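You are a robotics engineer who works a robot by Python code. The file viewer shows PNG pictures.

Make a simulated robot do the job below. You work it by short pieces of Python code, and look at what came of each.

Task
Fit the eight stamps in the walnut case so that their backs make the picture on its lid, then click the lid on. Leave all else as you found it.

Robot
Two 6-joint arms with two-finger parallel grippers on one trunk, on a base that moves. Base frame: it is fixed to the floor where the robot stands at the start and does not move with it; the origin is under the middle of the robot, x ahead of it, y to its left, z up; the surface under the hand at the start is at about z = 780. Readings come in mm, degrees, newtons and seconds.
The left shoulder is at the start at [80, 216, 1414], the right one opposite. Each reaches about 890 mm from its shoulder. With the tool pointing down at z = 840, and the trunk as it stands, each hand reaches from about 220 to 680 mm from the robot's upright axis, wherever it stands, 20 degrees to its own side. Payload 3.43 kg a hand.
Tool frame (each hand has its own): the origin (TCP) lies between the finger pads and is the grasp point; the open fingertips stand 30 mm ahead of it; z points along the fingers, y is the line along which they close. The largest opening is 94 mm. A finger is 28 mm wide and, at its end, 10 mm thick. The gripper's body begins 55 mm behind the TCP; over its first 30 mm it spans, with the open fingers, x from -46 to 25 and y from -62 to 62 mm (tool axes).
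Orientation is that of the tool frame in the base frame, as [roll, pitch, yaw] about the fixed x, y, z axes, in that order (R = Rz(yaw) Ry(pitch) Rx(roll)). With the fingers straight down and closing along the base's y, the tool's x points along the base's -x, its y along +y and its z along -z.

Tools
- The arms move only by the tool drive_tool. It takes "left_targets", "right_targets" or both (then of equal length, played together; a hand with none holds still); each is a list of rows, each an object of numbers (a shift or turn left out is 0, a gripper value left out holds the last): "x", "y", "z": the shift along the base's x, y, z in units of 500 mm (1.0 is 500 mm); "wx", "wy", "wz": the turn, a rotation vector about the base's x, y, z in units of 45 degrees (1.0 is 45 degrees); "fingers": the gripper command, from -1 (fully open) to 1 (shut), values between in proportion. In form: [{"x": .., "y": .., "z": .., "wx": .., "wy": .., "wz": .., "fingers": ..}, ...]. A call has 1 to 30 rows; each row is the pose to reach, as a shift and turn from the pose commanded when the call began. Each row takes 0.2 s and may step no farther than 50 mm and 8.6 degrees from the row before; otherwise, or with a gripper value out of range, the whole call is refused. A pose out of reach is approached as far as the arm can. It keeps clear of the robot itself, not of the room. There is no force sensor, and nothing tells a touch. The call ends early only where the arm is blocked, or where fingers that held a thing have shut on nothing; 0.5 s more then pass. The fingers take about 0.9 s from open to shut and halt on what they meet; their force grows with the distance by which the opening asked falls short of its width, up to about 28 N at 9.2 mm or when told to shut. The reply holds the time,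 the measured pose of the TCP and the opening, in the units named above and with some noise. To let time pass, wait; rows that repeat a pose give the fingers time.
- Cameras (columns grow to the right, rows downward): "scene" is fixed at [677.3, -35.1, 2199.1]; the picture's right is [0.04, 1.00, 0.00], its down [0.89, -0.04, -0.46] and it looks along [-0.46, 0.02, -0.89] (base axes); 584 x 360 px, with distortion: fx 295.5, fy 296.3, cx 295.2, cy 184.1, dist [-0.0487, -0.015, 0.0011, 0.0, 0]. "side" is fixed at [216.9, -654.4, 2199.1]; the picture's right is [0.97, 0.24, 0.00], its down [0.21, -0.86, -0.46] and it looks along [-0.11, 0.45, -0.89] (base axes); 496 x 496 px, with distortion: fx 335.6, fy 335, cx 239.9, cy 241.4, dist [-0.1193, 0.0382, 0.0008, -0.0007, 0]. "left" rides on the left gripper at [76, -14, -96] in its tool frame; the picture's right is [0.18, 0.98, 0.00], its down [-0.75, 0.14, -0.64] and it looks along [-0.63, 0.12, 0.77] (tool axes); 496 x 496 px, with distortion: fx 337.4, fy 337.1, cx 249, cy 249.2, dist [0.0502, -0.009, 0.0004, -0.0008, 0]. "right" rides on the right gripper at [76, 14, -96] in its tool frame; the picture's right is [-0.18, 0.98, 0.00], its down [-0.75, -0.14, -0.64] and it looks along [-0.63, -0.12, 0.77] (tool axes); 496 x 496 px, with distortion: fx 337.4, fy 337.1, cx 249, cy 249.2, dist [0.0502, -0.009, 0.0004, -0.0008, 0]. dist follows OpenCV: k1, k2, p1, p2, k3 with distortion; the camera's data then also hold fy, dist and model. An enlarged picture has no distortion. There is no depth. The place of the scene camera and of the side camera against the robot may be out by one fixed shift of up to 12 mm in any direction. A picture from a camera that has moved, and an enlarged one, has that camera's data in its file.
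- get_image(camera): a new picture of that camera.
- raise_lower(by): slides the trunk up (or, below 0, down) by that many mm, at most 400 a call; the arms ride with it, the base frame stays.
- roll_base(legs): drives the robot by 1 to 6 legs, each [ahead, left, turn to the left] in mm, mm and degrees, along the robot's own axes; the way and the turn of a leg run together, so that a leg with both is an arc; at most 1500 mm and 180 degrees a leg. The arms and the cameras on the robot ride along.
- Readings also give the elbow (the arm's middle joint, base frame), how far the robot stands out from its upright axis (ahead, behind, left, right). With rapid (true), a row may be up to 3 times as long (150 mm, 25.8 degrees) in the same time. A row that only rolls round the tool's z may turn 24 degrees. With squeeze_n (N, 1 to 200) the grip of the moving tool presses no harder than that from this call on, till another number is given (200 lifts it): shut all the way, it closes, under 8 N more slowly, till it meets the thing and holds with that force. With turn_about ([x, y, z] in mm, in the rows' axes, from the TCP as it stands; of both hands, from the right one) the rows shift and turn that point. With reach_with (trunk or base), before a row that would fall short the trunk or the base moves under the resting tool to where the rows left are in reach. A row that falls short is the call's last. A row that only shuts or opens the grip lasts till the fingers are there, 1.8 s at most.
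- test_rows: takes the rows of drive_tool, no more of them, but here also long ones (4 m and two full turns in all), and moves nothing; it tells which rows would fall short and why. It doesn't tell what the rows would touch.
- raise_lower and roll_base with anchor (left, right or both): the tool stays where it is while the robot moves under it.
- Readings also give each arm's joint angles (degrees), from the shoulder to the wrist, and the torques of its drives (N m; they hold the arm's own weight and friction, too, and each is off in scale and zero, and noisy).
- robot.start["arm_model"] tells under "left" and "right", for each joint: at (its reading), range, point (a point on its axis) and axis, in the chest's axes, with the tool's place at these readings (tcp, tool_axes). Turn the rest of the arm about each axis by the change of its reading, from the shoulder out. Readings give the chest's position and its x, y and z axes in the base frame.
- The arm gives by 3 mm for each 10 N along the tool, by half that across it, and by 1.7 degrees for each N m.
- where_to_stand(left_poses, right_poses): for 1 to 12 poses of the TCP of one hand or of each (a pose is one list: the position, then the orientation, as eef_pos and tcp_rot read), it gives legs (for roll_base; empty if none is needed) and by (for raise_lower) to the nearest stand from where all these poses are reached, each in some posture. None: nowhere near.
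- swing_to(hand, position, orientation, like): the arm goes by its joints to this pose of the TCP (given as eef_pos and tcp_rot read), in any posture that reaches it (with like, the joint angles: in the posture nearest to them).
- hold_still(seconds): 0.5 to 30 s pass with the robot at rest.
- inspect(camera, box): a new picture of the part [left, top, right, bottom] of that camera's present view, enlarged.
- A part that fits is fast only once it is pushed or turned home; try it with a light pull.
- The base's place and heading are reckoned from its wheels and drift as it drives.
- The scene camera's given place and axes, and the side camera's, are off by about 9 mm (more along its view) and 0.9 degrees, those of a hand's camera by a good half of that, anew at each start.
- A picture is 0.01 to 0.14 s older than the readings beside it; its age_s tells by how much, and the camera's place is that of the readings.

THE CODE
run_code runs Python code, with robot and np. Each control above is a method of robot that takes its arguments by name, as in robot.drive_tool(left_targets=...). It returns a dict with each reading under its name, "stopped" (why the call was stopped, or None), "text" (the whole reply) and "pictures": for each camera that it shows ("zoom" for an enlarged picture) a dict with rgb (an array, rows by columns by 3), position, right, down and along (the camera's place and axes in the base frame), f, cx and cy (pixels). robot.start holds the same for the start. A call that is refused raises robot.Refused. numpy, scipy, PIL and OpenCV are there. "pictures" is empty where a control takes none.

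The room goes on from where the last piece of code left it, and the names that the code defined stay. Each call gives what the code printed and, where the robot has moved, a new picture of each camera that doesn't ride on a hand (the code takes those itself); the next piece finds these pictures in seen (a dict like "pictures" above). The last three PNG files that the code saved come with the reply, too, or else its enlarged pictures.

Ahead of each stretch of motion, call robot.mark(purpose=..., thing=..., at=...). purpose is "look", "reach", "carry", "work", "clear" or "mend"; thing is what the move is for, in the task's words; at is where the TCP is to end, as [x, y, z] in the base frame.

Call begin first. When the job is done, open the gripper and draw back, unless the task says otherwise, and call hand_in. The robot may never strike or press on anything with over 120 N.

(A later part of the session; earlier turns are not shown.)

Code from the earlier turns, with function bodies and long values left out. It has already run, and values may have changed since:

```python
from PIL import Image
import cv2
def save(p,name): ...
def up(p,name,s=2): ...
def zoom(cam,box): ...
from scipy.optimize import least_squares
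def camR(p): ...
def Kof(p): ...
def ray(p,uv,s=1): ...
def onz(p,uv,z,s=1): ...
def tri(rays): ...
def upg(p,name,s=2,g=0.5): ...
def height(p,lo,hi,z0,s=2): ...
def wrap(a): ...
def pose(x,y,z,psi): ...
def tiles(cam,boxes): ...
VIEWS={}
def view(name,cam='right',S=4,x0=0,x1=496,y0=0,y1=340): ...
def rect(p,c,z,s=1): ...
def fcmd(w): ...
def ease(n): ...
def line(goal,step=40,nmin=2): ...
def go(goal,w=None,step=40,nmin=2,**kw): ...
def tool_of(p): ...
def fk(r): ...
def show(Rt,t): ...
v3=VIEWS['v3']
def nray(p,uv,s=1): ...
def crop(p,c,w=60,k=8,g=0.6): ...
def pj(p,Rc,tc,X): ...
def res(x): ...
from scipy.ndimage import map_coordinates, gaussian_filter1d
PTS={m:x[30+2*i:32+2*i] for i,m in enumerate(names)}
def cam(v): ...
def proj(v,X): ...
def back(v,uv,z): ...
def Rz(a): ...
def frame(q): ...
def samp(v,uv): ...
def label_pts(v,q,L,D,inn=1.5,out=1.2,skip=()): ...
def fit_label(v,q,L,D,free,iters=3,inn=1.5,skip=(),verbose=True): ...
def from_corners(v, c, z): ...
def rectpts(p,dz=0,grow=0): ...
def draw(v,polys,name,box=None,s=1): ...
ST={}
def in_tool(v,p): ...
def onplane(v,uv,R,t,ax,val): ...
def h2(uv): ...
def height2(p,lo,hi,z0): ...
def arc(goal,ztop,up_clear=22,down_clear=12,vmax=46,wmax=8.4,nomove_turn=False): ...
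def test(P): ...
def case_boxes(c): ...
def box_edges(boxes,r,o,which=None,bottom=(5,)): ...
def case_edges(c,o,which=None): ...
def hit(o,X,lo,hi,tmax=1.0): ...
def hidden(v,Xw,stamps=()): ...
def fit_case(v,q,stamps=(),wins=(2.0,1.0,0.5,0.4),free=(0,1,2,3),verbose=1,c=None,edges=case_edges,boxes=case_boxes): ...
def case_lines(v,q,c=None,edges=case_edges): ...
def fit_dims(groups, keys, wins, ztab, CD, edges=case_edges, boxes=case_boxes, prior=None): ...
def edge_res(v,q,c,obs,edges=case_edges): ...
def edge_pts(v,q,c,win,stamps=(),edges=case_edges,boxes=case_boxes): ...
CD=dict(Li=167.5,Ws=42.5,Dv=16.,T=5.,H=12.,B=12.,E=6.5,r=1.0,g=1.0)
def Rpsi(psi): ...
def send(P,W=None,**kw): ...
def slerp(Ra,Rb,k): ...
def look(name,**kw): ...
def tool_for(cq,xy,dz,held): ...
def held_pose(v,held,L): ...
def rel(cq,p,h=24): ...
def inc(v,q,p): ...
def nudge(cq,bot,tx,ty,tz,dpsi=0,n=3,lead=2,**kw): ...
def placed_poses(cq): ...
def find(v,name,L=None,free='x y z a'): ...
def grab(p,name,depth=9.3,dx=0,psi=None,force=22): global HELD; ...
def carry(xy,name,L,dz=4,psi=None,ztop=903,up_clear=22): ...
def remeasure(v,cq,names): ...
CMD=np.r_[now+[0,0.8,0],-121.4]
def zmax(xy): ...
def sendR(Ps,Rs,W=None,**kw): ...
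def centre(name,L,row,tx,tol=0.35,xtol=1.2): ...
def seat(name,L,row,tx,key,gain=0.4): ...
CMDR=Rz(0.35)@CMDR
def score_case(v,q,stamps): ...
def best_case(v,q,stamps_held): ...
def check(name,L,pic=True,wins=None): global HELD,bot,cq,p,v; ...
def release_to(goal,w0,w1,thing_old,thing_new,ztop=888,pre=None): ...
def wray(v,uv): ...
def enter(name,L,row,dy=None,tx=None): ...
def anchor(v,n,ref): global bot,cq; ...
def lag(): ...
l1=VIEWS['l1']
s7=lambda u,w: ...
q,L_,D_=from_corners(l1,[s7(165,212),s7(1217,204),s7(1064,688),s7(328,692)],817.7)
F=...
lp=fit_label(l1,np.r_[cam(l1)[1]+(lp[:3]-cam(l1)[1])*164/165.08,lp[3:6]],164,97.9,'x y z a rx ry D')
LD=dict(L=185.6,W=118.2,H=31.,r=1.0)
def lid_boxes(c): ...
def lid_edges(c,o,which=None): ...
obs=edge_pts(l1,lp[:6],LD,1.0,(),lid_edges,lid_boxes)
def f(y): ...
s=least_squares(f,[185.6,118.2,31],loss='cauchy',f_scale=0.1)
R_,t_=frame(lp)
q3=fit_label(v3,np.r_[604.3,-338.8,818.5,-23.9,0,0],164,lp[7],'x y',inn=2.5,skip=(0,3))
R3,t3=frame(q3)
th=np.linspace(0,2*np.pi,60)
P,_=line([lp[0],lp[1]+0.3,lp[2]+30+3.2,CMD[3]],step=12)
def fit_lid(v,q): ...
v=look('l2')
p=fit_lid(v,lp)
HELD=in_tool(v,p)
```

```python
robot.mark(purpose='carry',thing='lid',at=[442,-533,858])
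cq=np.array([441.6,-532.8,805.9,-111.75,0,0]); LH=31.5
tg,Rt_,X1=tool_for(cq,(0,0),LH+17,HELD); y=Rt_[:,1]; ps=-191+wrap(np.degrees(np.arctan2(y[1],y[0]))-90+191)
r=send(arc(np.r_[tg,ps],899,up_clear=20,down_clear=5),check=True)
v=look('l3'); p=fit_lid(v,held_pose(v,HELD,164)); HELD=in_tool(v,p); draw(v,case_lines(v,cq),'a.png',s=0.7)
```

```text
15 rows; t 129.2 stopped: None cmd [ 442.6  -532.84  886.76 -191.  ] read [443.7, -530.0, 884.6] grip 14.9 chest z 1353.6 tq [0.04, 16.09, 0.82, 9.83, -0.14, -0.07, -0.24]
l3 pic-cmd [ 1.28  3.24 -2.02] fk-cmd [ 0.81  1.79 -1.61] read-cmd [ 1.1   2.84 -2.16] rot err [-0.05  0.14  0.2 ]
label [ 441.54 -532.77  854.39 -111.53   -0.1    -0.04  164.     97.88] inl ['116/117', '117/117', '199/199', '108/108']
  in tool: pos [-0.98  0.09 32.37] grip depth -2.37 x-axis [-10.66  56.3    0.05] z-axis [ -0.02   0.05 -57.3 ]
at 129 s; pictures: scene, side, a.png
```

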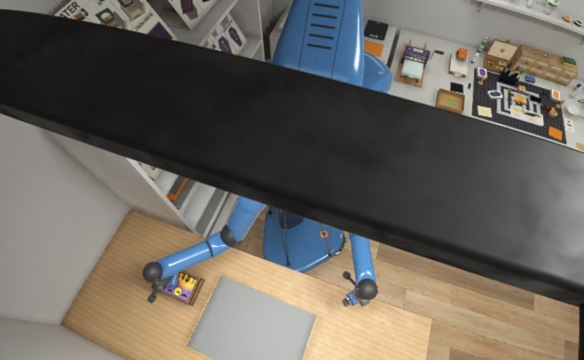

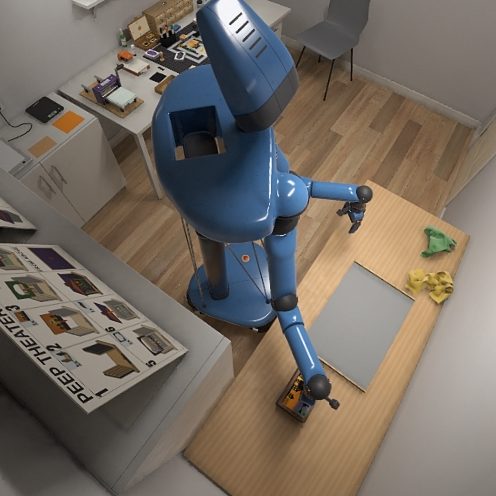

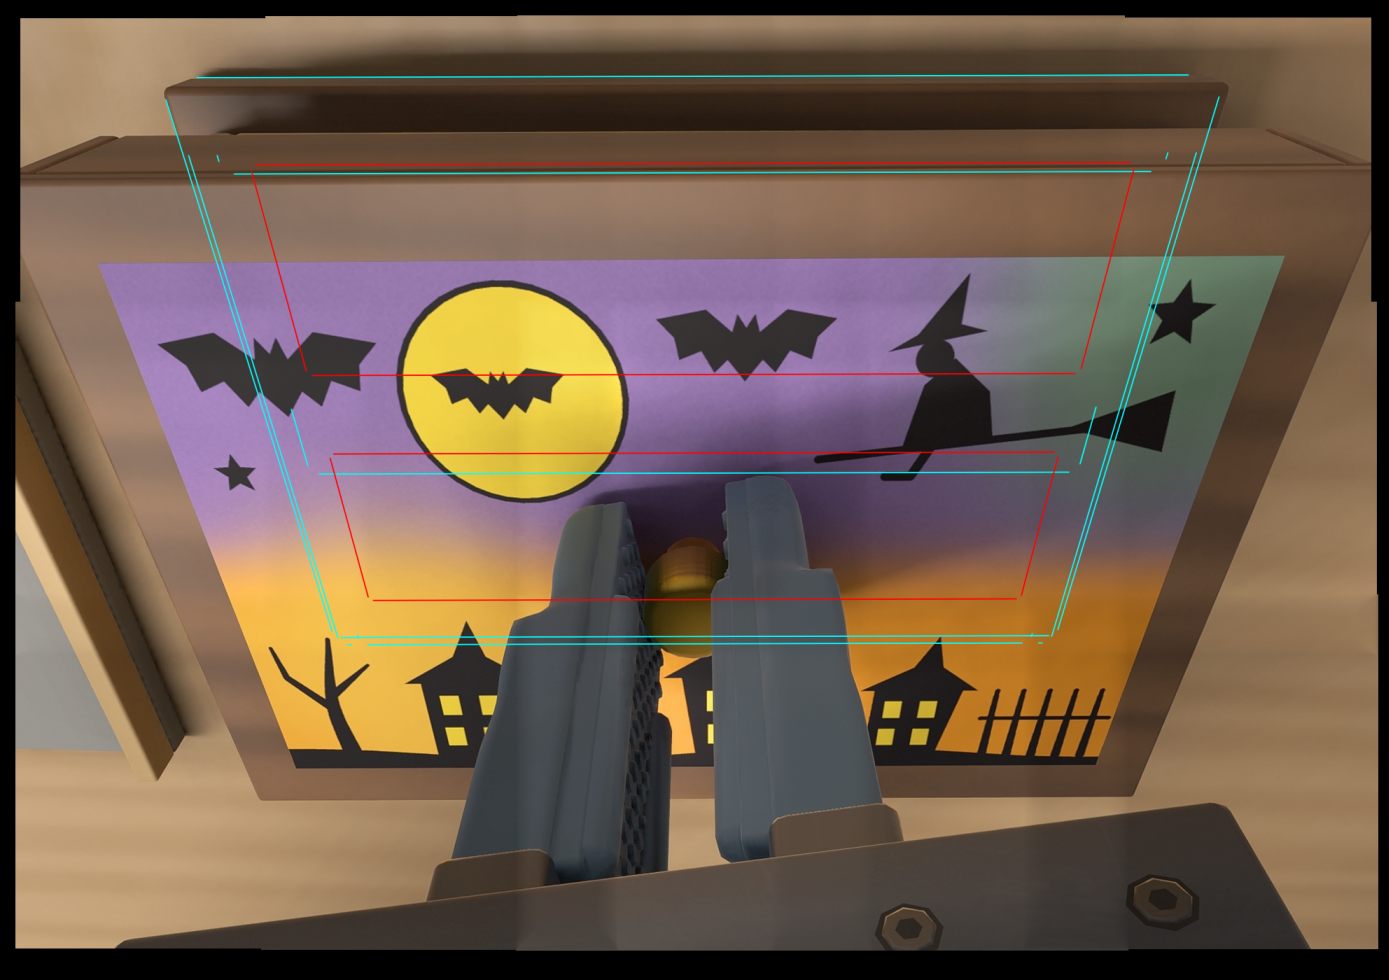

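```python
def seg_obs(v,q,A,B_,n,win):
    R,t=frame(q); ss=np.arange(-win-.4,win+.4,0.04); N=int(np.linalg.norm(B_-A)/0.15)
    X=(A+(B_-A)*np.linspace(0,1,N)[:,None])[:,None,:]+ss[None,:,None]*n
    uv=proj(v,X.reshape(-1,3)@R.T+t).reshape(N,len(ss),2)
    pr=np.stack([map_coordinates(v['rgb'][...,c],[uv[...,1],uv[...,0]],order=1,output=np.float32) for c in range(3)],-1).mean(0)
    lg=np.log(pr+8); ft=np.c_[lg.mean(1),3*(lg[:,0]-lg[:,1])]
    g=np.linalg.norm(gaussian_filter1d(ft,3,axis=0,order=1),axis=1); g[:9]=0; g[-9:]=0; k=g.argmax()
    return uv[N//2,k],ss[k],g[k]
def fit_base(v,q,lidp,verbose=True):
    q=q.copy(); lid=np.r_[lidp[:6],LD['L']-2.6,LD['W']-2.6,31.2]
    for win in (2.5,1.2,0.5):
        R,t=frame(q); E=case_edges(CD,(cam(v)[1]-t)@R); obs={}
        A,B_,n=E[(5,1,1,-1)]; ks=np.linspace(0,1,9)
        obs[(5,1,1,-1)]=np.array([seg_obs(v,q,A+(B_-A)*a,A+(B_-A)*b,n,min(win,1.2))[0] for a,b in zip(ks[:-1],ks[1:])])
        for sg in (-1,1):
            A,B_,n=E[(5,0,sg,1)]; X=B_+np.arange(0.3,9,0.1)[:,None]*[0,-1,0]; X=X[~hidden(v,X@R.T+t,[lid])]
            if len(X)<4: X=B_+np.array([-.6,0.])[:,None]*[0,-1,0]
            obs[(5,0,sg,1)]=np.array([seg_obs(v,q,X[0],X[-1],n,win)[0]]*3)
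        def f(y): return np.concatenate(list(edge_res(v,np.r_[y,0,0],CD,obs).values()))
        s=least_squares(f,q[:4],loss='soft_l1',f_scale=0.05); q[:4]=s.x
    if verbose: print('base',q,'res',s.fun[:8])
    return q
def lidrel(cq,p):
    Rc_,tc_=frame(cq); R,t=frame(p); b=(t-LH*R[:,2]-tc_)@Rc_
    print('  lid bottom in case',b,'turn %.2f'%wrap(p[3]-cq[3]),'tilt',p[4:6]); return b
def corners_pic(v,cq,name):
    R,t=frame(cq); outs=[]
    for sg in (-1,1):
        c=proj(v,np.array([sg*85,58,-14.])@R.T+t)[0].astype(int); x0=int(np.clip(c[0]-120,0,1984-240)); y0=max(c[1]-70,0)
        a=cv2.resize(((v['rgb'][y0:y0+130,x0:x0+240]/170.).clip(0,1)**0.6*255).astype(np.uint8),None,fx=4,fy=4,interpolation=cv2.INTER_CUBIC)
        E=case_edges(CD,(cam(v)[1]-t)@R)
        for k in ((5,1,1,-1),(5,0,sg,1)):
            A,B_,n=E[k]; X=A+(B_-A)*np.linspace(0,1,90)[:,None]
            for u in (proj(v,X@R.T+t)-[x0,y0]+.5)*4-.5: cv2.circle(a,(int(round(u[0])),int(round(u[1]))),1,(0,255,255),-1)
        outs.append(a)
    Image.fromarray(np.vstack(outs)).save(name)
cq=fit_base(v,np.array([440.8,-534,807.2,-111.75,0,0]),p); bot=lidrel(cq,p); corners_pic(v,cq,'a.png')
```

```text
base [ 440.33 -533.05  807.43 -111.68    0.      0.  ] res [ 0.01 -0.03  0.01  0.01  0.01  0.01  0.01 -0.03]
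  lid bottom in case [-0.68  0.97 15.46] turn 0.15 tilt [-0.1  -0.04]
at 129 s; pictures: a.png
```

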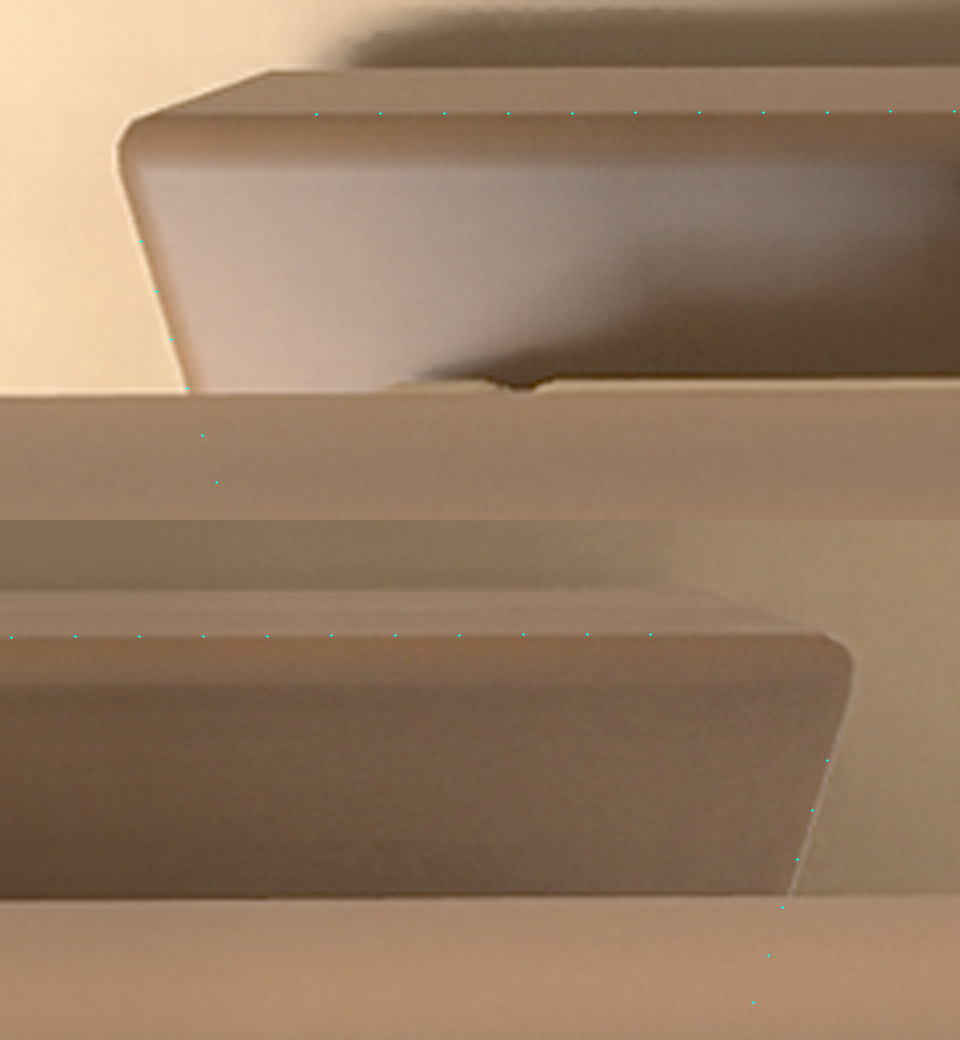

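```python
HB=CD['Dv']/2+CD['Ws']+CD['T']; HE=HB+CD['E']
def base_edges(c,o,which=None):
    E=box_edges(case_boxes(c),c['r'],o,{(5,0,-1,1),(5,0,1,1),(5,1,1,-1)})
    E['up']=(np.array([-91,HE,-c['H']-1.2]),np.array([91,HE,-c['H']-1.2]),np.array([0,1.,0])); return E
def seg_sign(v,q,A,B_,n,win,sign):
    R,t=frame(q); ss=np.arange(-win-.4,win+.4,0.04); N=int(np.linalg.norm(B_-A)/0.15)
    X=(A+(B_-A)*np.linspace(0,1,N)[:,None])[:,None,:]+ss[None,:,None]*n
    uv=proj(v,X.reshape(-1,3)@R.T+t).reshape(N,len(ss),2)
    pr=map_coordinates(v['rgb'][...,1],[uv[...,1],uv[...,0]],order=1,output=np.float32).mean(0)
    g=sign*gaussian_filter1d(np.log(pr+8),3,order=1); g[:9]=0; g[-9:]=0; k=g.argmax(); return uv[N//2,k],ss[k],g[k]
def fit_base(v,q,lidp,verbose=True):
    q=q.copy(); lid=np.r_[lidp[:6],LD['L']-2.6,LD['W']-2.6,31.2]
    for win in (2.5,1.2,0.5):
        R,t=frame(q); E=base_edges(CD,(cam(v)[1]-t)@R); obs={}
        A,B_,n=E['up']; ks=np.linspace(0,1,9)
        obs['up']=np.array([seg_sign(v,q,A+(B_-A)*a,A+(B_-A)*b,n,min(win,1.6),1)[0] for a,b in zip(ks[:-1],ks[1:])])
        for sg in (-1,1):
            A,B_,n=E[(5,0,sg,1)]; X=B_+np.arange(0.3,9,0.1)[:,None]*[0,-1,0]; X=X[~hidden(v,X@R.T+t,[lid])]
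            if len(X)<6: X=B_+np.array([-.3,0.5])[:,None]*[0,-1,0]
            obs[(5,0,sg,1)]=np.array([seg_obs(v,q,X[0],X[-1],n,win)[0]]*3)
        def f(y): return np.concatenate(list(edge_res(v,np.r_[y,0,0],CD,obs,base_edges).values()))
        s=least_squares(f,q[:4],loss='soft_l1',f_scale=0.05); q[:4]=s.x
    A,B_,n=base_edges(CD,(cam(v)[1]-q[:3])@Rz(q[3]))[(5,1,1,-1)]
    if verbose: print('base',q,'res',s.fun[:8],'lower edge off',np.round([seg_sign(v,q,A+(B_-A)*a,A+(B_-A)*(a+.2),n,0.7,-1)[1] for a in (.05,.4,.7)],2))
    return q
cq[:3]+=Rz(cq[3])@[0,1.3,0]; cq=fit_base(v,cq,p); bot=lidrel(cq,p)
print('wall foot off',[round(seg_sign(v,cq,np.array([a,HB,-11.]),np.array([a+20,HB,-11.]),np.array([0,1.,0]),0.8,-1)[1],2) for a in (-80,-50,-10,30,60)])
A,B_,n=lid_edges(LD,(cam(v)[1]-p[:3])@frame(p)[0])[(0,1,1,-1)]
print('lid skirt off',[round(seg_obs(v,p[:6],A+(B_-A)*a,A+(B_-A)*(a+.03),n,0.7)[1],2) for a in (.03,.95)])
Image.new('RGB',(8,8)).save('a.png')
```

```text
base [ 441.53 -533.53  807.43 -111.68    0.      0.  ] res [ 0.01 -0.02 -0.02  0.02  0.02  0.02 -0.02 -0.01] lower edge off [-0.06 -0.06 -0.06]
  lid bottom in case [-0.69 -0.33 15.46] turn 0.15 tilt [-0.1  -0.04]
wall foot off [np.float64(-0.2), np.float64(-0.2), np.float64(-0.16), np.float64(-0.2), np.float64(-0.12)]
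lid skirt off [np.float64(-0.02), np.float64(-0.02)]
at 129 s; pictures: a.png
```

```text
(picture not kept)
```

```python
def lcheck(name):
    global v,p,HELD,cq,bot
    v=look(name); p=fit_lid(v,held_pose(v,HELD,164)); HELD=in_tool(v,p)
    q=cq.copy(); q[2]=806-lag()[2]; cq=fit_base(v,q,p); bot=lidrel(cq,p); corners_pic(v,cq,'a.png')
    Image.open('a.png').resize((480,520),Image.LANCZOS).save('a.png')
nudge(cq,bot,bot[0]+0.4,bot[1]+0.2,1.6,dpsi=-0.1,n=4,lead=1); lcheck('l4')
```

```text
4 rows; t 130.2 stopped: None cmd [ 442.64 -533.28  872.89 -191.1 ] read [441.7, -532.4, 872.5] grip 14.9 chest z 1353.6 tq [-0.31, 16.71, 0.82, 9.08, -0.15, -0.03, -0.18]
l4 pic-cmd [ 0.82  0.95 -0.88] fk-cmd [-0.56  0.97 -0.7 ] read-cmd [-0.94  0.88 -0.39] rot err [-0.08  0.09 -0.2 ]
label [ 441.6  -533.24  840.53 -112.05   -0.03   -0.04  164.     97.88] inl ['116/117', '117/117', '199/199', '108/108']
  in tool: pos [-0.99  0.11 32.36] grip depth -2.36 x-axis [-10.67  56.3    0.07] z-axis [ -0.03   0.06 -57.3 ]
base [ 442.72 -532.96  806.16 -111.7     0.      0.  ] res [ 0.01 -0.03  0.02 -0.02  0.02  0.03 -0.01 -0.01] lower edge off [-0.02 -0.02 -0.02]
  lid bottom in case [ 0.7  -0.96  2.87] turn -0.34 tilt [-0.03 -0.04]
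at 130 s; pictures: scene, side, a.png
```

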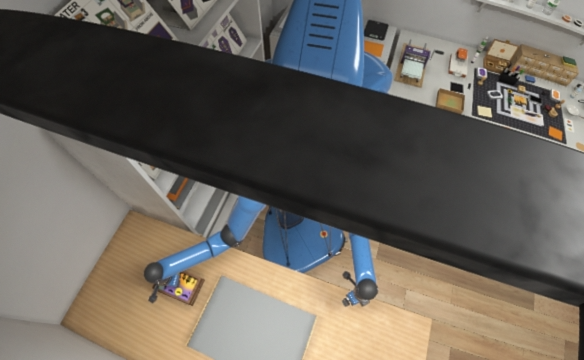

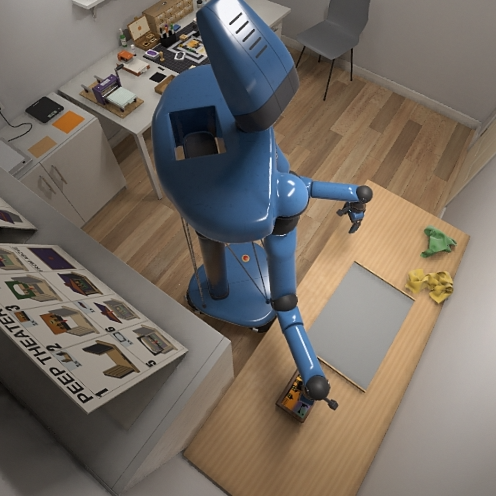

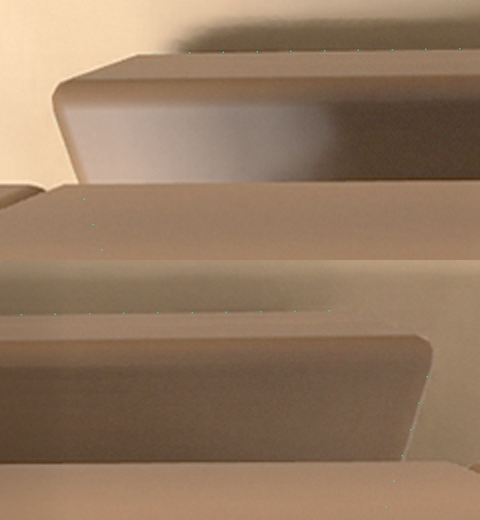

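```python
nudge(cq,bot,bot[0]-0.15,bot[1]+0.45,1.2,dpsi=0.12,n=4,lead=2); lcheck('l5')
```

```text
4 rows; t 131.2 stopped: None cmd [ 443.12 -533.31  871.23 -190.98] read [443.0, -531.5, 871.5] grip 14.9 chest z 1353.6 tq [-0.41, 16.77, 0.85, 9.3, -0.14, -0.2, -0.14]
l5 pic-cmd [0.06 3.17 0.48] fk-cmd [-0.57  1.9   0.68] read-cmd [-0.12  1.81  0.27] rot err [-0.08  0.12 -0.34]
label [ 442.06 -533.26  838.85 -112.06   -0.07   -0.05  164.     97.88] inl ['116/117', '117/117', '199/199', '108/108']
  in tool: pos [-0.99  0.1  32.37] grip depth -2.37 x-axis [-10.67  56.3    0.06] z-axis [ -0.02   0.06 -57.3 ]
base [ 442.69 -533.87  805.24 -111.72    0.      0.  ] res [ 0.02 -0.02 -0.02  0.02 -0.02  0.02  0.02 -0.02] lower edge off [-0.02 -0.02 -0.06]
  lid bottom in case [-0.3  -0.85  2.12] turn -0.35 tilt [-0.07 -0.05]
at 131 s; pictures: scene, side, a.png
```

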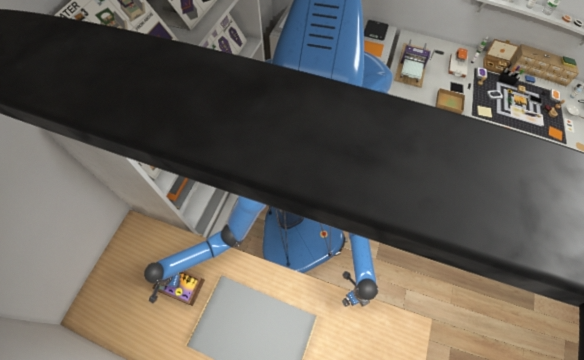

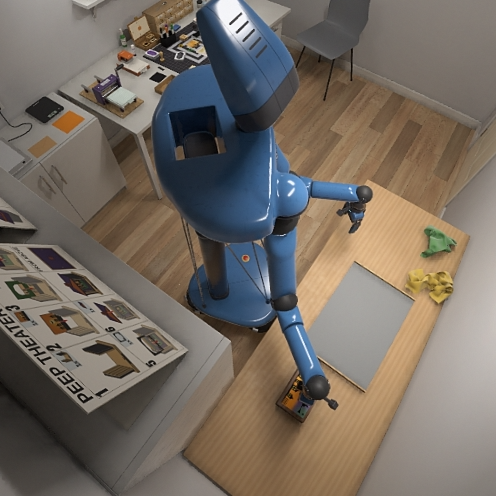

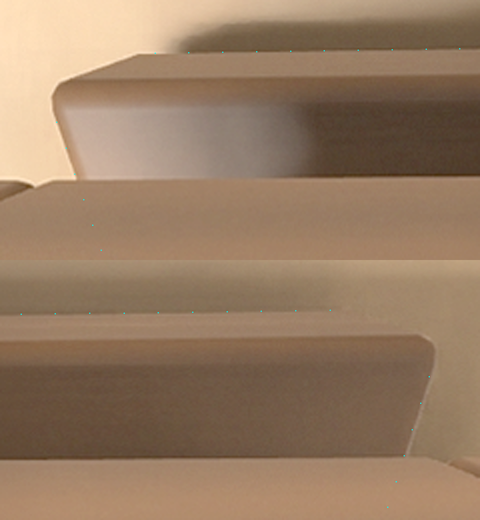

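```python
nudge(cq,bot,bot[0]+0.15,bot[1]+0.55,0.7,dpsi=0.08,n=3,lead=2); lcheck('l6')
```

```text
3 rows; t 132.1 stopped: None cmd [ 443.57 -533.65  869.81 -190.9 ] read [443.4, -533.0, 869.0] grip 14.9 chest z 1353.6 tq [0.24, 16.9, 0.9, 9.07, -0.13, -0.02, -0.23]
l6 pic-cmd [ 0.73 -0.09  1.17] fk-cmd [-0.17  0.71  0.2 ] read-cmd [-0.17  0.65 -0.81] rot err [0.01 0.1  0.17]
label [ 442.52 -533.56  837.44 -111.47   -0.08    0.03  164.     97.88] inl ['116/117', '117/117', '199/199', '108/108']
  in tool: pos [-1.    0.1  32.38] grip depth -2.38 x-axis [-10.67  56.3    0.06] z-axis [ -0.03   0.06 -57.3 ]
base [ 442.36 -532.15  805.3  -111.62    0.      0.  ] res [ 0.02 -0.02 -0.01 -0.01  0.03 -0.01 -0.    0.  ] lower edge off [-0.02 -0.02 -0.02]
  lid bottom in case [1.24 0.62 0.64] turn 0.15 tilt [-0.08  0.03]
at 132 s; pictures: scene, side, a.png
```

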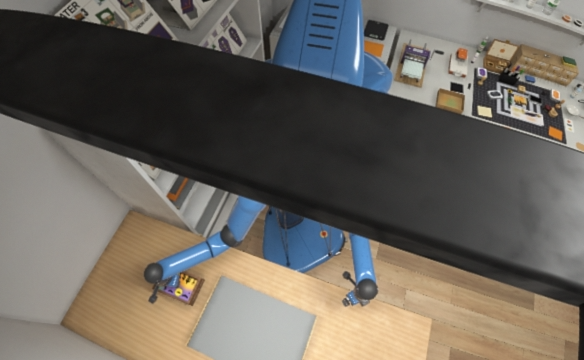

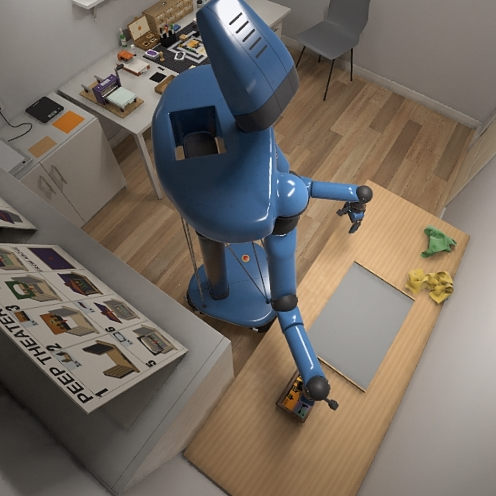

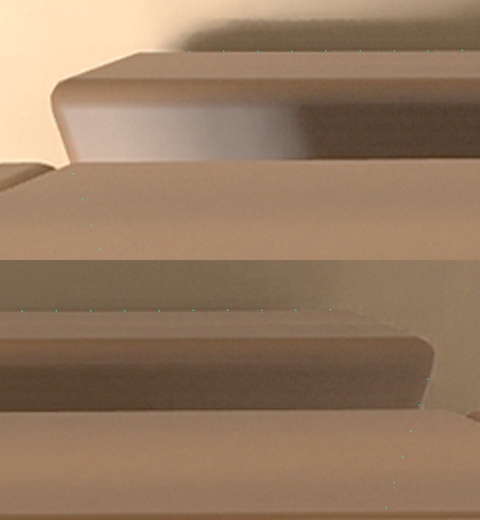

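```python
nudge(cq,bot,bot[0]-0.5,bot[1]-0.35,-1.8,n=3,lead=1); print('lag',lag()); lcheck('l7')
```

```text
3 rows; t 132.8 stopped: None cmd [ 443.43 -533.06  867.37 -190.9 ] read [443.9, -532.4, 868.0] grip 14.9 chest z 1353.6 tq [0.12, 17.09, 0.84, 9.27, -0.07, -0.11, -0.2]
lag [0.72 0.51 0.31]
l7 pic-cmd [ 0.41  1.05 -0.56] fk-cmd [0.85 0.44 0.14] read-cmd [0.47 0.66 0.63] rot err [0.01 0.12 0.1 ]
label [ 442.31 -532.97  834.99 -111.46   -0.52   -0.15  164.     97.88] inl ['116/117', '117/117', '199/199', '108/108']
  in tool: pos [-1.06  0.11 32.38] grip depth -2.38 x-axis [-10.59  56.31  -0.11] z-axis [  0.42  -0.04 -57.3 ]
base [ 441.76 -532.68  806.07 -111.65    0.      0.  ] res [ 0.02 -0.02 -0.03  0.02  0.01  0.01  0.01 -0.03] lower edge off [-0.02 -0.06 -0.06]
  lid bottom in case [ 0.15  0.33 -2.58] turn 0.19 tilt [-0.52 -0.15]
at 133 s; pictures: scene, side, a.png
```

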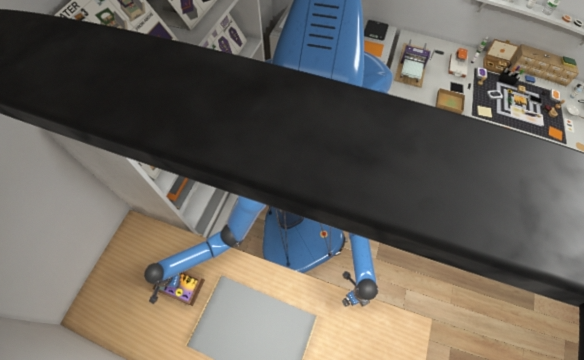

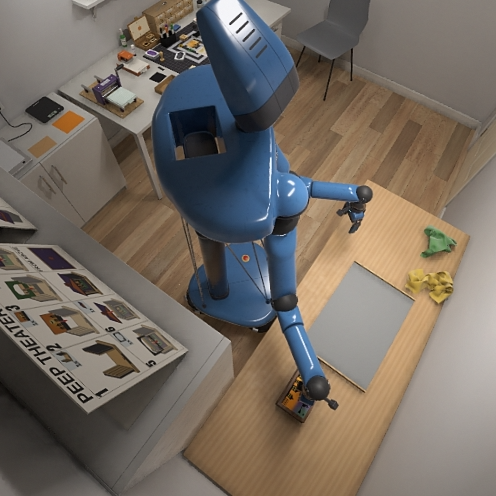

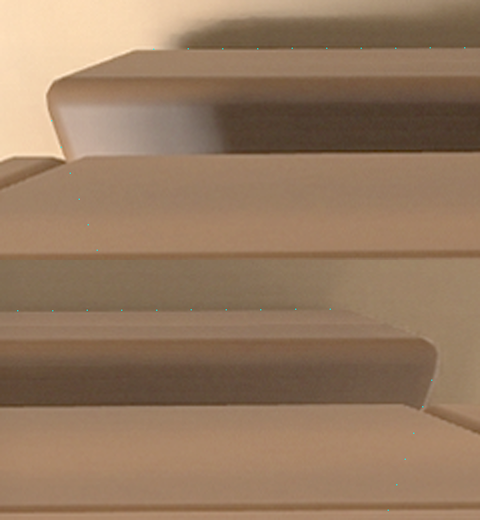

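```python
nudge(cq,bot,bot[0]-0.1,bot[1]-0.3,-6,dpsi=-0.05,n=2,lead=1); print('lag',lag()); lcheck('l8')
```

```text
2 rows; t 133.4 stopped: None cmd [ 443.19 -532.86  863.95 -190.95] read [444.3, -532.3, 863.8] grip 14.9 chest z 1353.6 tq [-0.36, 16.38, 0.76, 9.61, -0.22, -0.07, -0.19]
lag [1.22 1.13 0.81]
l8 pic-cmd [1.35 1.6  2.13] fk-cmd [1.28 1.44 1.32] read-cmd [ 1.11  0.56 -0.15] rot err [-0.04  0.11  0.18]
label [ 442.05 -532.8   831.57 -111.44   -0.56   -0.22  164.     97.88] inl ['116/117', '117/117', '199/199', '108/108']
  in tool: pos [-1.07  0.12 32.39] grip depth -2.39 x-axis [-10.6   56.31  -0.14] z-axis [  0.49  -0.05 -57.3 ]
base [ 441.34 -533.02  804.73 -111.65    0.      0.  ] res [ 0.01  0.01  0.01 -0.03 -0.03 -0.02  0.02  0.02] lower edge off [-0.06 -0.06 -0.06]
  lid bottom in case [-0.35  0.27 -4.66] turn 0.22 tilt [-0.56 -0.22]
at 133 s; pictures: scene, side, a.png
```

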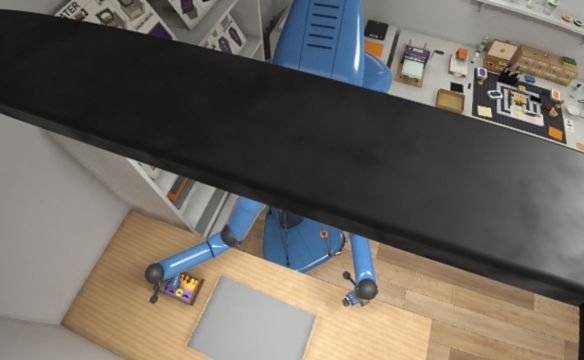

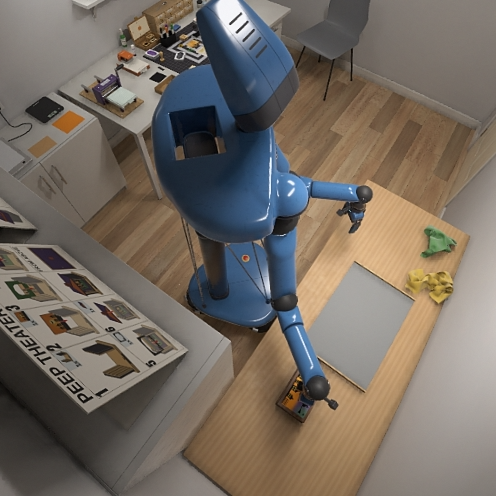

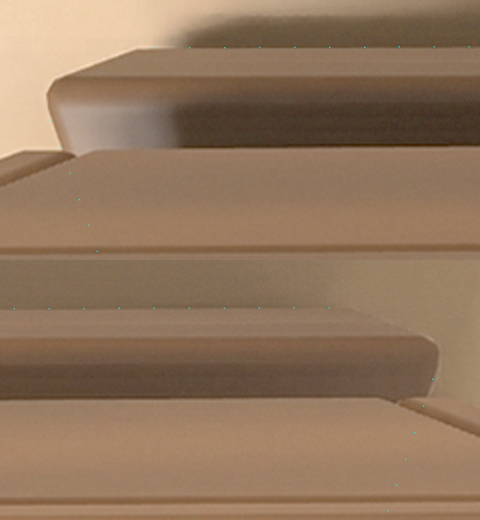

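```python
robot.mark(purpose='work',thing='lid',at=[443,-533,858])
z0=CMD[2]
sendR([np.r_[CMD[:2]+[-0.2,0],zz] for zz in (861.5,859,856.5,854.5,853)],[CMDR]*5); print('lag',lag()); lcheck('l9')
```

```text
5 rows; t 134.7 stopped: None cmd [ 442.99 -532.86  853.   -190.95] read [444.3, -531.1, 859.7] grip 14.9 chest z 1354.4 tq [-0.77, 10.72, 0.87, 4.69, 0.05, 0.06, -0.15]
lag [0.78 2.01 6.54]
l9 pic-cmd [1.53 0.81 6.59] fk-cmd [0.5  2.15 6.46] read-cmd [1.31 1.76 6.7 ] rot err [-0.18 -0.    0.12]
label [ 441.98 -532.86  820.63 -111.48   -0.04   -0.08  164.     97.88] inl ['116/117', '117/117', '199/199', '108/108']
  in tool: pos [-1.01  0.09 32.37] grip depth -2.37 x-axis [-10.58  56.31   0.09] z-axis [  0.09   0.11 -57.3 ]
base [ 441.69 -532.95  799.87 -111.7     0.      0.  ] res [ 0.01 -0.03  0.01  0.01  0.    0.   -0.   -0.  ] lower edge off [-0.06 -0.06 -0.06]
  lid bottom in case [ -0.15   0.21 -10.75] turn 0.23 tilt [-0.04 -0.08]
at 135 s; pictures: scene, side, a.png
```

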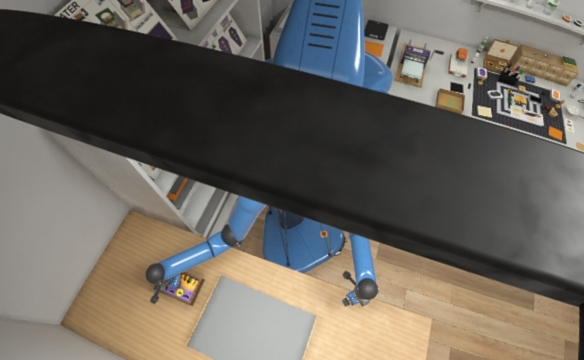

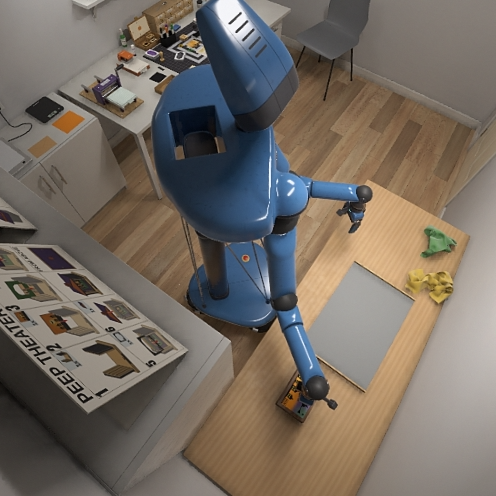

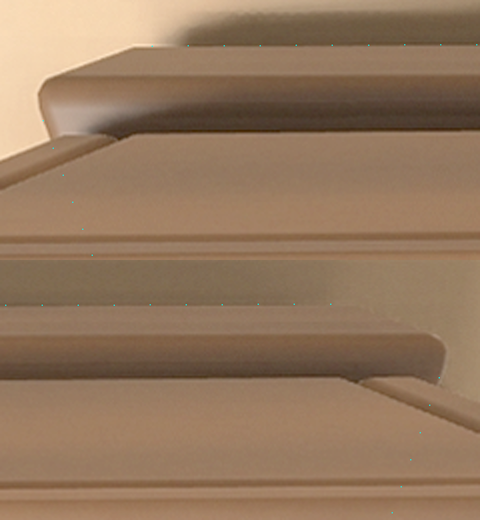

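```python
sendR([np.r_[CMD[:2],zz] for zz in (850.5,848.5,847.5)],[CMDR]*3); print('lag',lag()); lcheck('l10')
```

```text
3 rows; t 135.6 stopped: None cmd [ 442.99 -532.86  847.5  -190.95] read [442.3, -531.2, 858.1] grip 14.9 chest z 1353.7 tq [-0.14, 9.09, 0.93, 2.2, 0.13, 0.37, -0.22]
lag [-0.14  1.28 10.24]
l10 pic-cmd [ 1.2   1.04 10.3 ] fk-cmd [ 0.16  1.08 10.04] read-cmd [-0.69  1.66 10.6 ] rot err [-0.39 -0.03  0.13]
label [ 441.98 -532.94  815.18 -111.44   -0.05   -0.02  164.     97.88] inl ['116/117', '117/117', '199/199', '108/108']
  in tool: pos [-1.03  0.06 32.32] grip depth -2.32 x-axis [-10.56  56.32   0.33] z-axis [  0.16   0.36 -57.3 ]
base [ 441.97 -532.92  795.39 -111.68    0.      0.  ] res [ 0.03 -0.01 -0.01 -0.01 -0.    0.    0.    0.01] lower edge off [-0.02 -0.02 -0.02]
  lid bottom in case [  0.03  -0.   -11.71] turn 0.24 tilt [-0.05 -0.02]
at 136 s; pictures: scene, side, a.png
```

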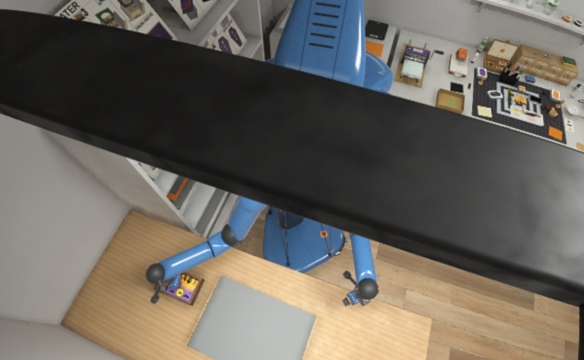

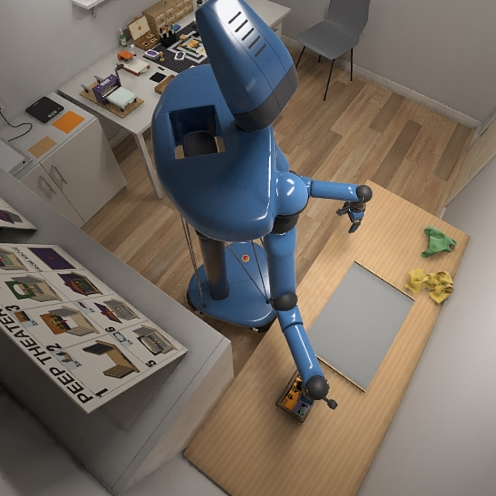

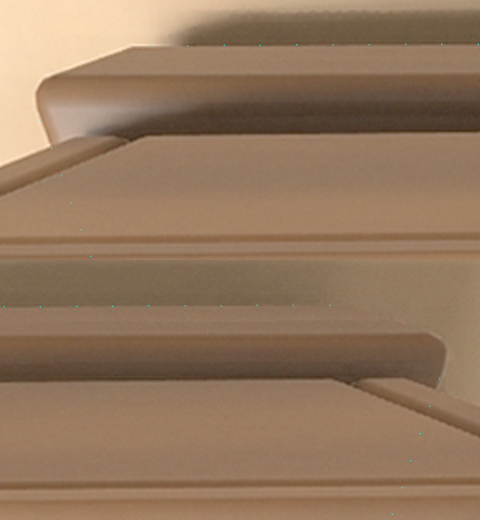

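```python
robot.mark(purpose='work',thing='lid',at=[443,-533,861])
sendR([np.r_[CMD[:2],zz] for zz in (852,857,860.5,862.5)],[CMDR]*4); print('lag',lag()); lcheck('l11')
```

```text
4 rows; t 136.7 stopped: None cmd [ 442.99 -532.86  862.5  -190.95] read [444.2, -532.9, 859.4] grip 14.9 chest z 1352.6 tq [-0.15, 18.94, 0.86, 11.42, -0.17, -0.14, -0.18]
lag [ 0.27  1.34 -3.32]
l11 pic-cmd [ 2.05  1.38 -2.35] fk-cmd [-0.24  2.09 -3.43] read-cmd [ 1.21 -0.04 -3.1 ] rot err [0.06 0.11 0.17]
label [ 441.91 -532.72  830.18 -111.4    -0.12    0.15  164.     97.88] inl ['116/117', '117/117', '199/199', '108/108']
  in tool: pos [-1.01  0.09 32.33] grip depth -2.33 x-axis [-10.56  56.32   0.13] z-axis [ -0.03   0.13 -57.3 ]
base [ 441.96 -532.48  810.35 -111.61    0.      0.  ] res [ 0.03 -0.02 -0.02 -0.02  0.03 -0.02  0.03 -0.01] lower edge off [-0.06 -0.06 -0.06]
  lid bottom in case [  0.16  -0.03 -11.67] turn 0.21 tilt [-0.12  0.15]
at 137 s; pictures: scene, side, a.png
```

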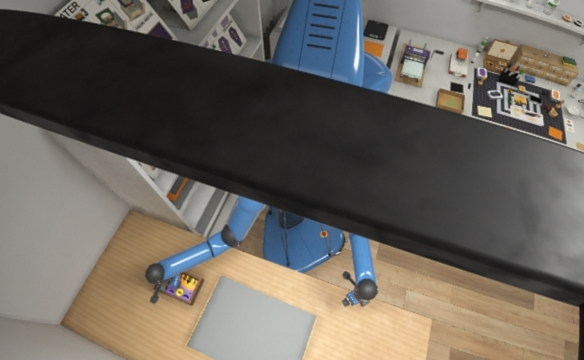

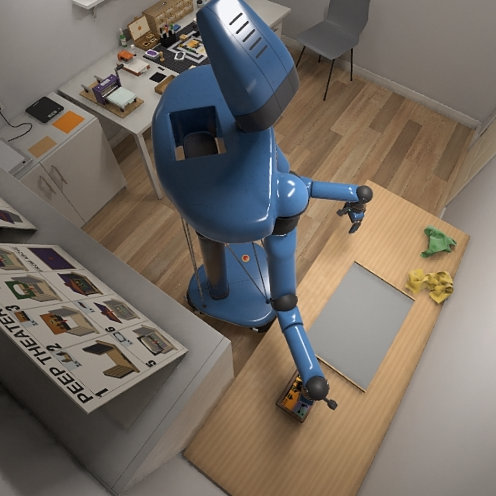

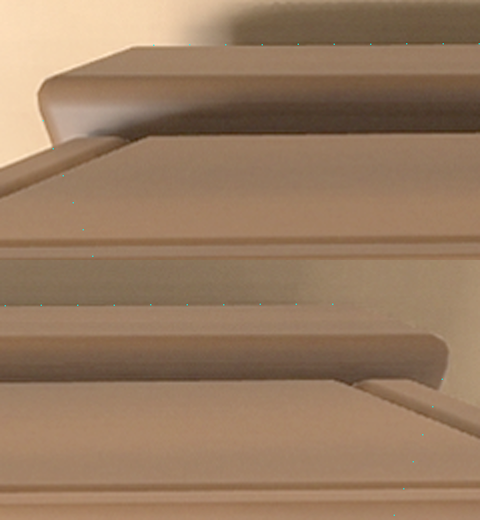

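```python
sendR([np.r_[CMD[:2],zz] for zz in (860,857.5)],[CMDR]*2)
robot.mark(purpose='clear',thing='lid',at=[550,-390,897])
sendR([CMD[:3].copy()],[CMDR],[45])
a=CMD.copy(); b=np.array([550,-390,897,a[3]])
P=[np.r_[a[:2]+(b[:2]-a[:2])*k,zz,a[3]] for k,zz in [(0,866),(0,880),(.05,892),(.2,897),(.44,897),(.68,897),(.88,897),(1,897)]]
send(P,[94]*len(P),check=True)
zc=zoom('side',[262,348,345,431]); up(zc,'a.png',1.6)
ze=zoom('side',[260,215,470,425]); up(ze,'b.png',1.6)
```

```text
2 rows; t 137.6 stopped: None cmd [ 442.99 -532.86  857.5  -190.95] read [442.6, -531.0, 857.3] grip 14.9 chest z 1352.9 tq [0.46, 15.69, 0.91, 9.48, -0.63, -0.11, -0.2]
1 rows; t 138.5 stopped: None cmd [ 442.99 -532.86  857.5  -190.95] read [442.0, -531.3, 857.2] grip 44.8 chest z 1352.8 tq [-0.06, 15.65, 0.87, 8.83, -0.13, -0.11, -0.19]
8 rows; t 140.7 stopped: None cmd [ 550.   -390.    897.   -190.95] read [551.6, -388.2, 895.8] grip 94.1 chest z 1352.8 tq [0.13, 14.52, 0.73, 8.49, -0.02, -0.08, -0.25]
at 141 s; pictures: scene, side, a.png, b.png
```

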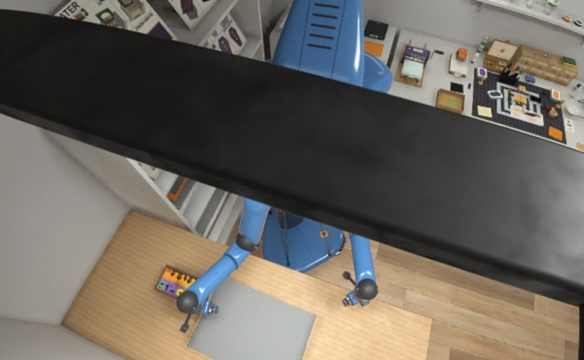

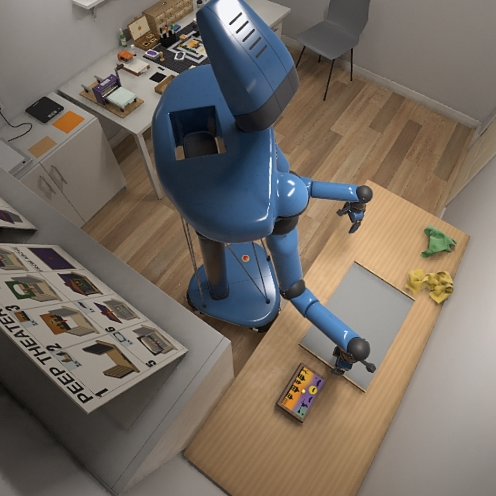

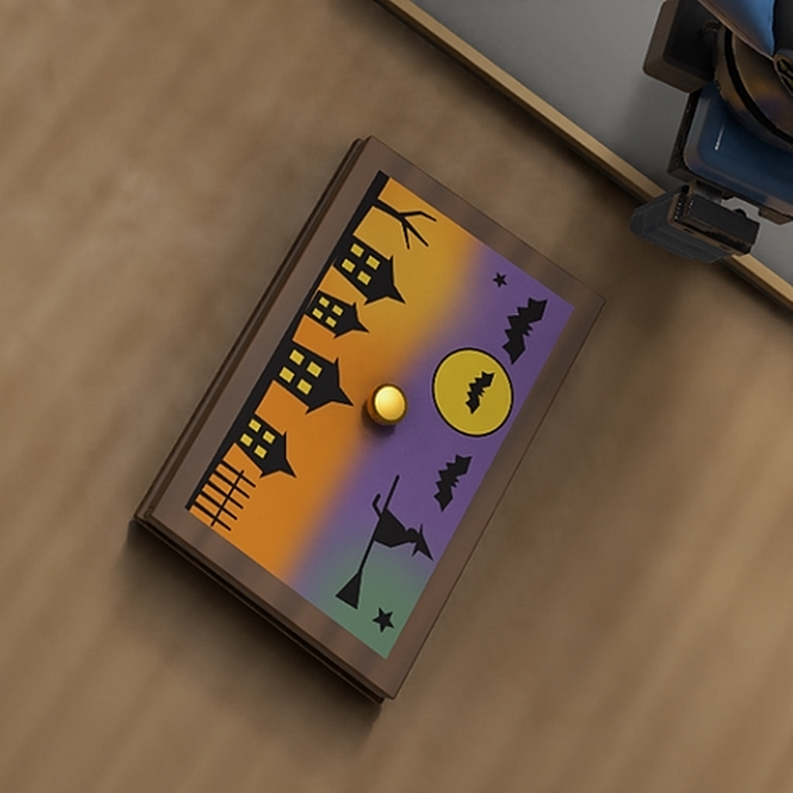

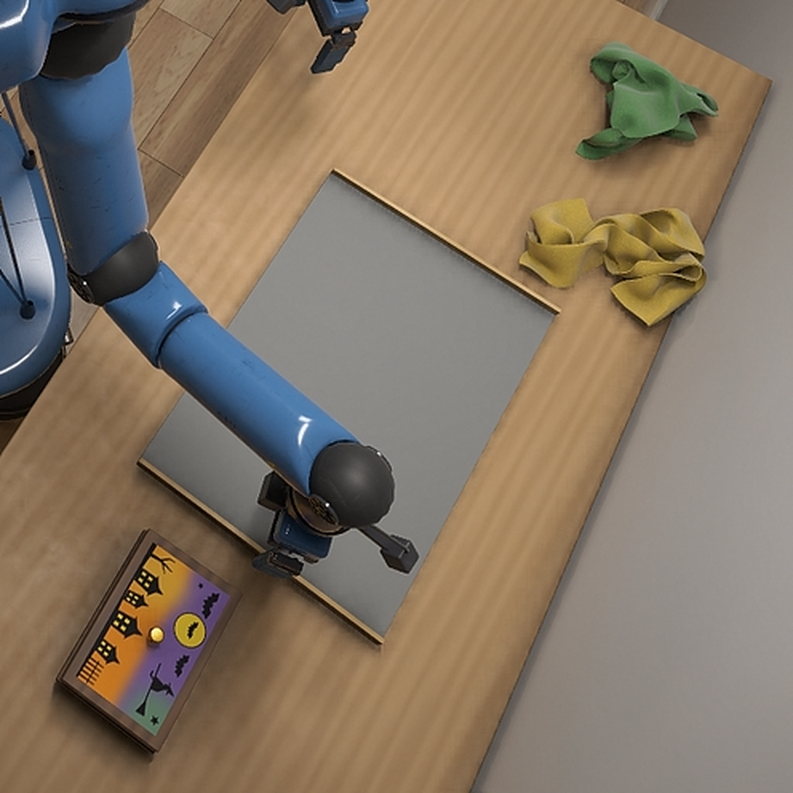

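Request:
hand_in()

```text
Handed in.
```

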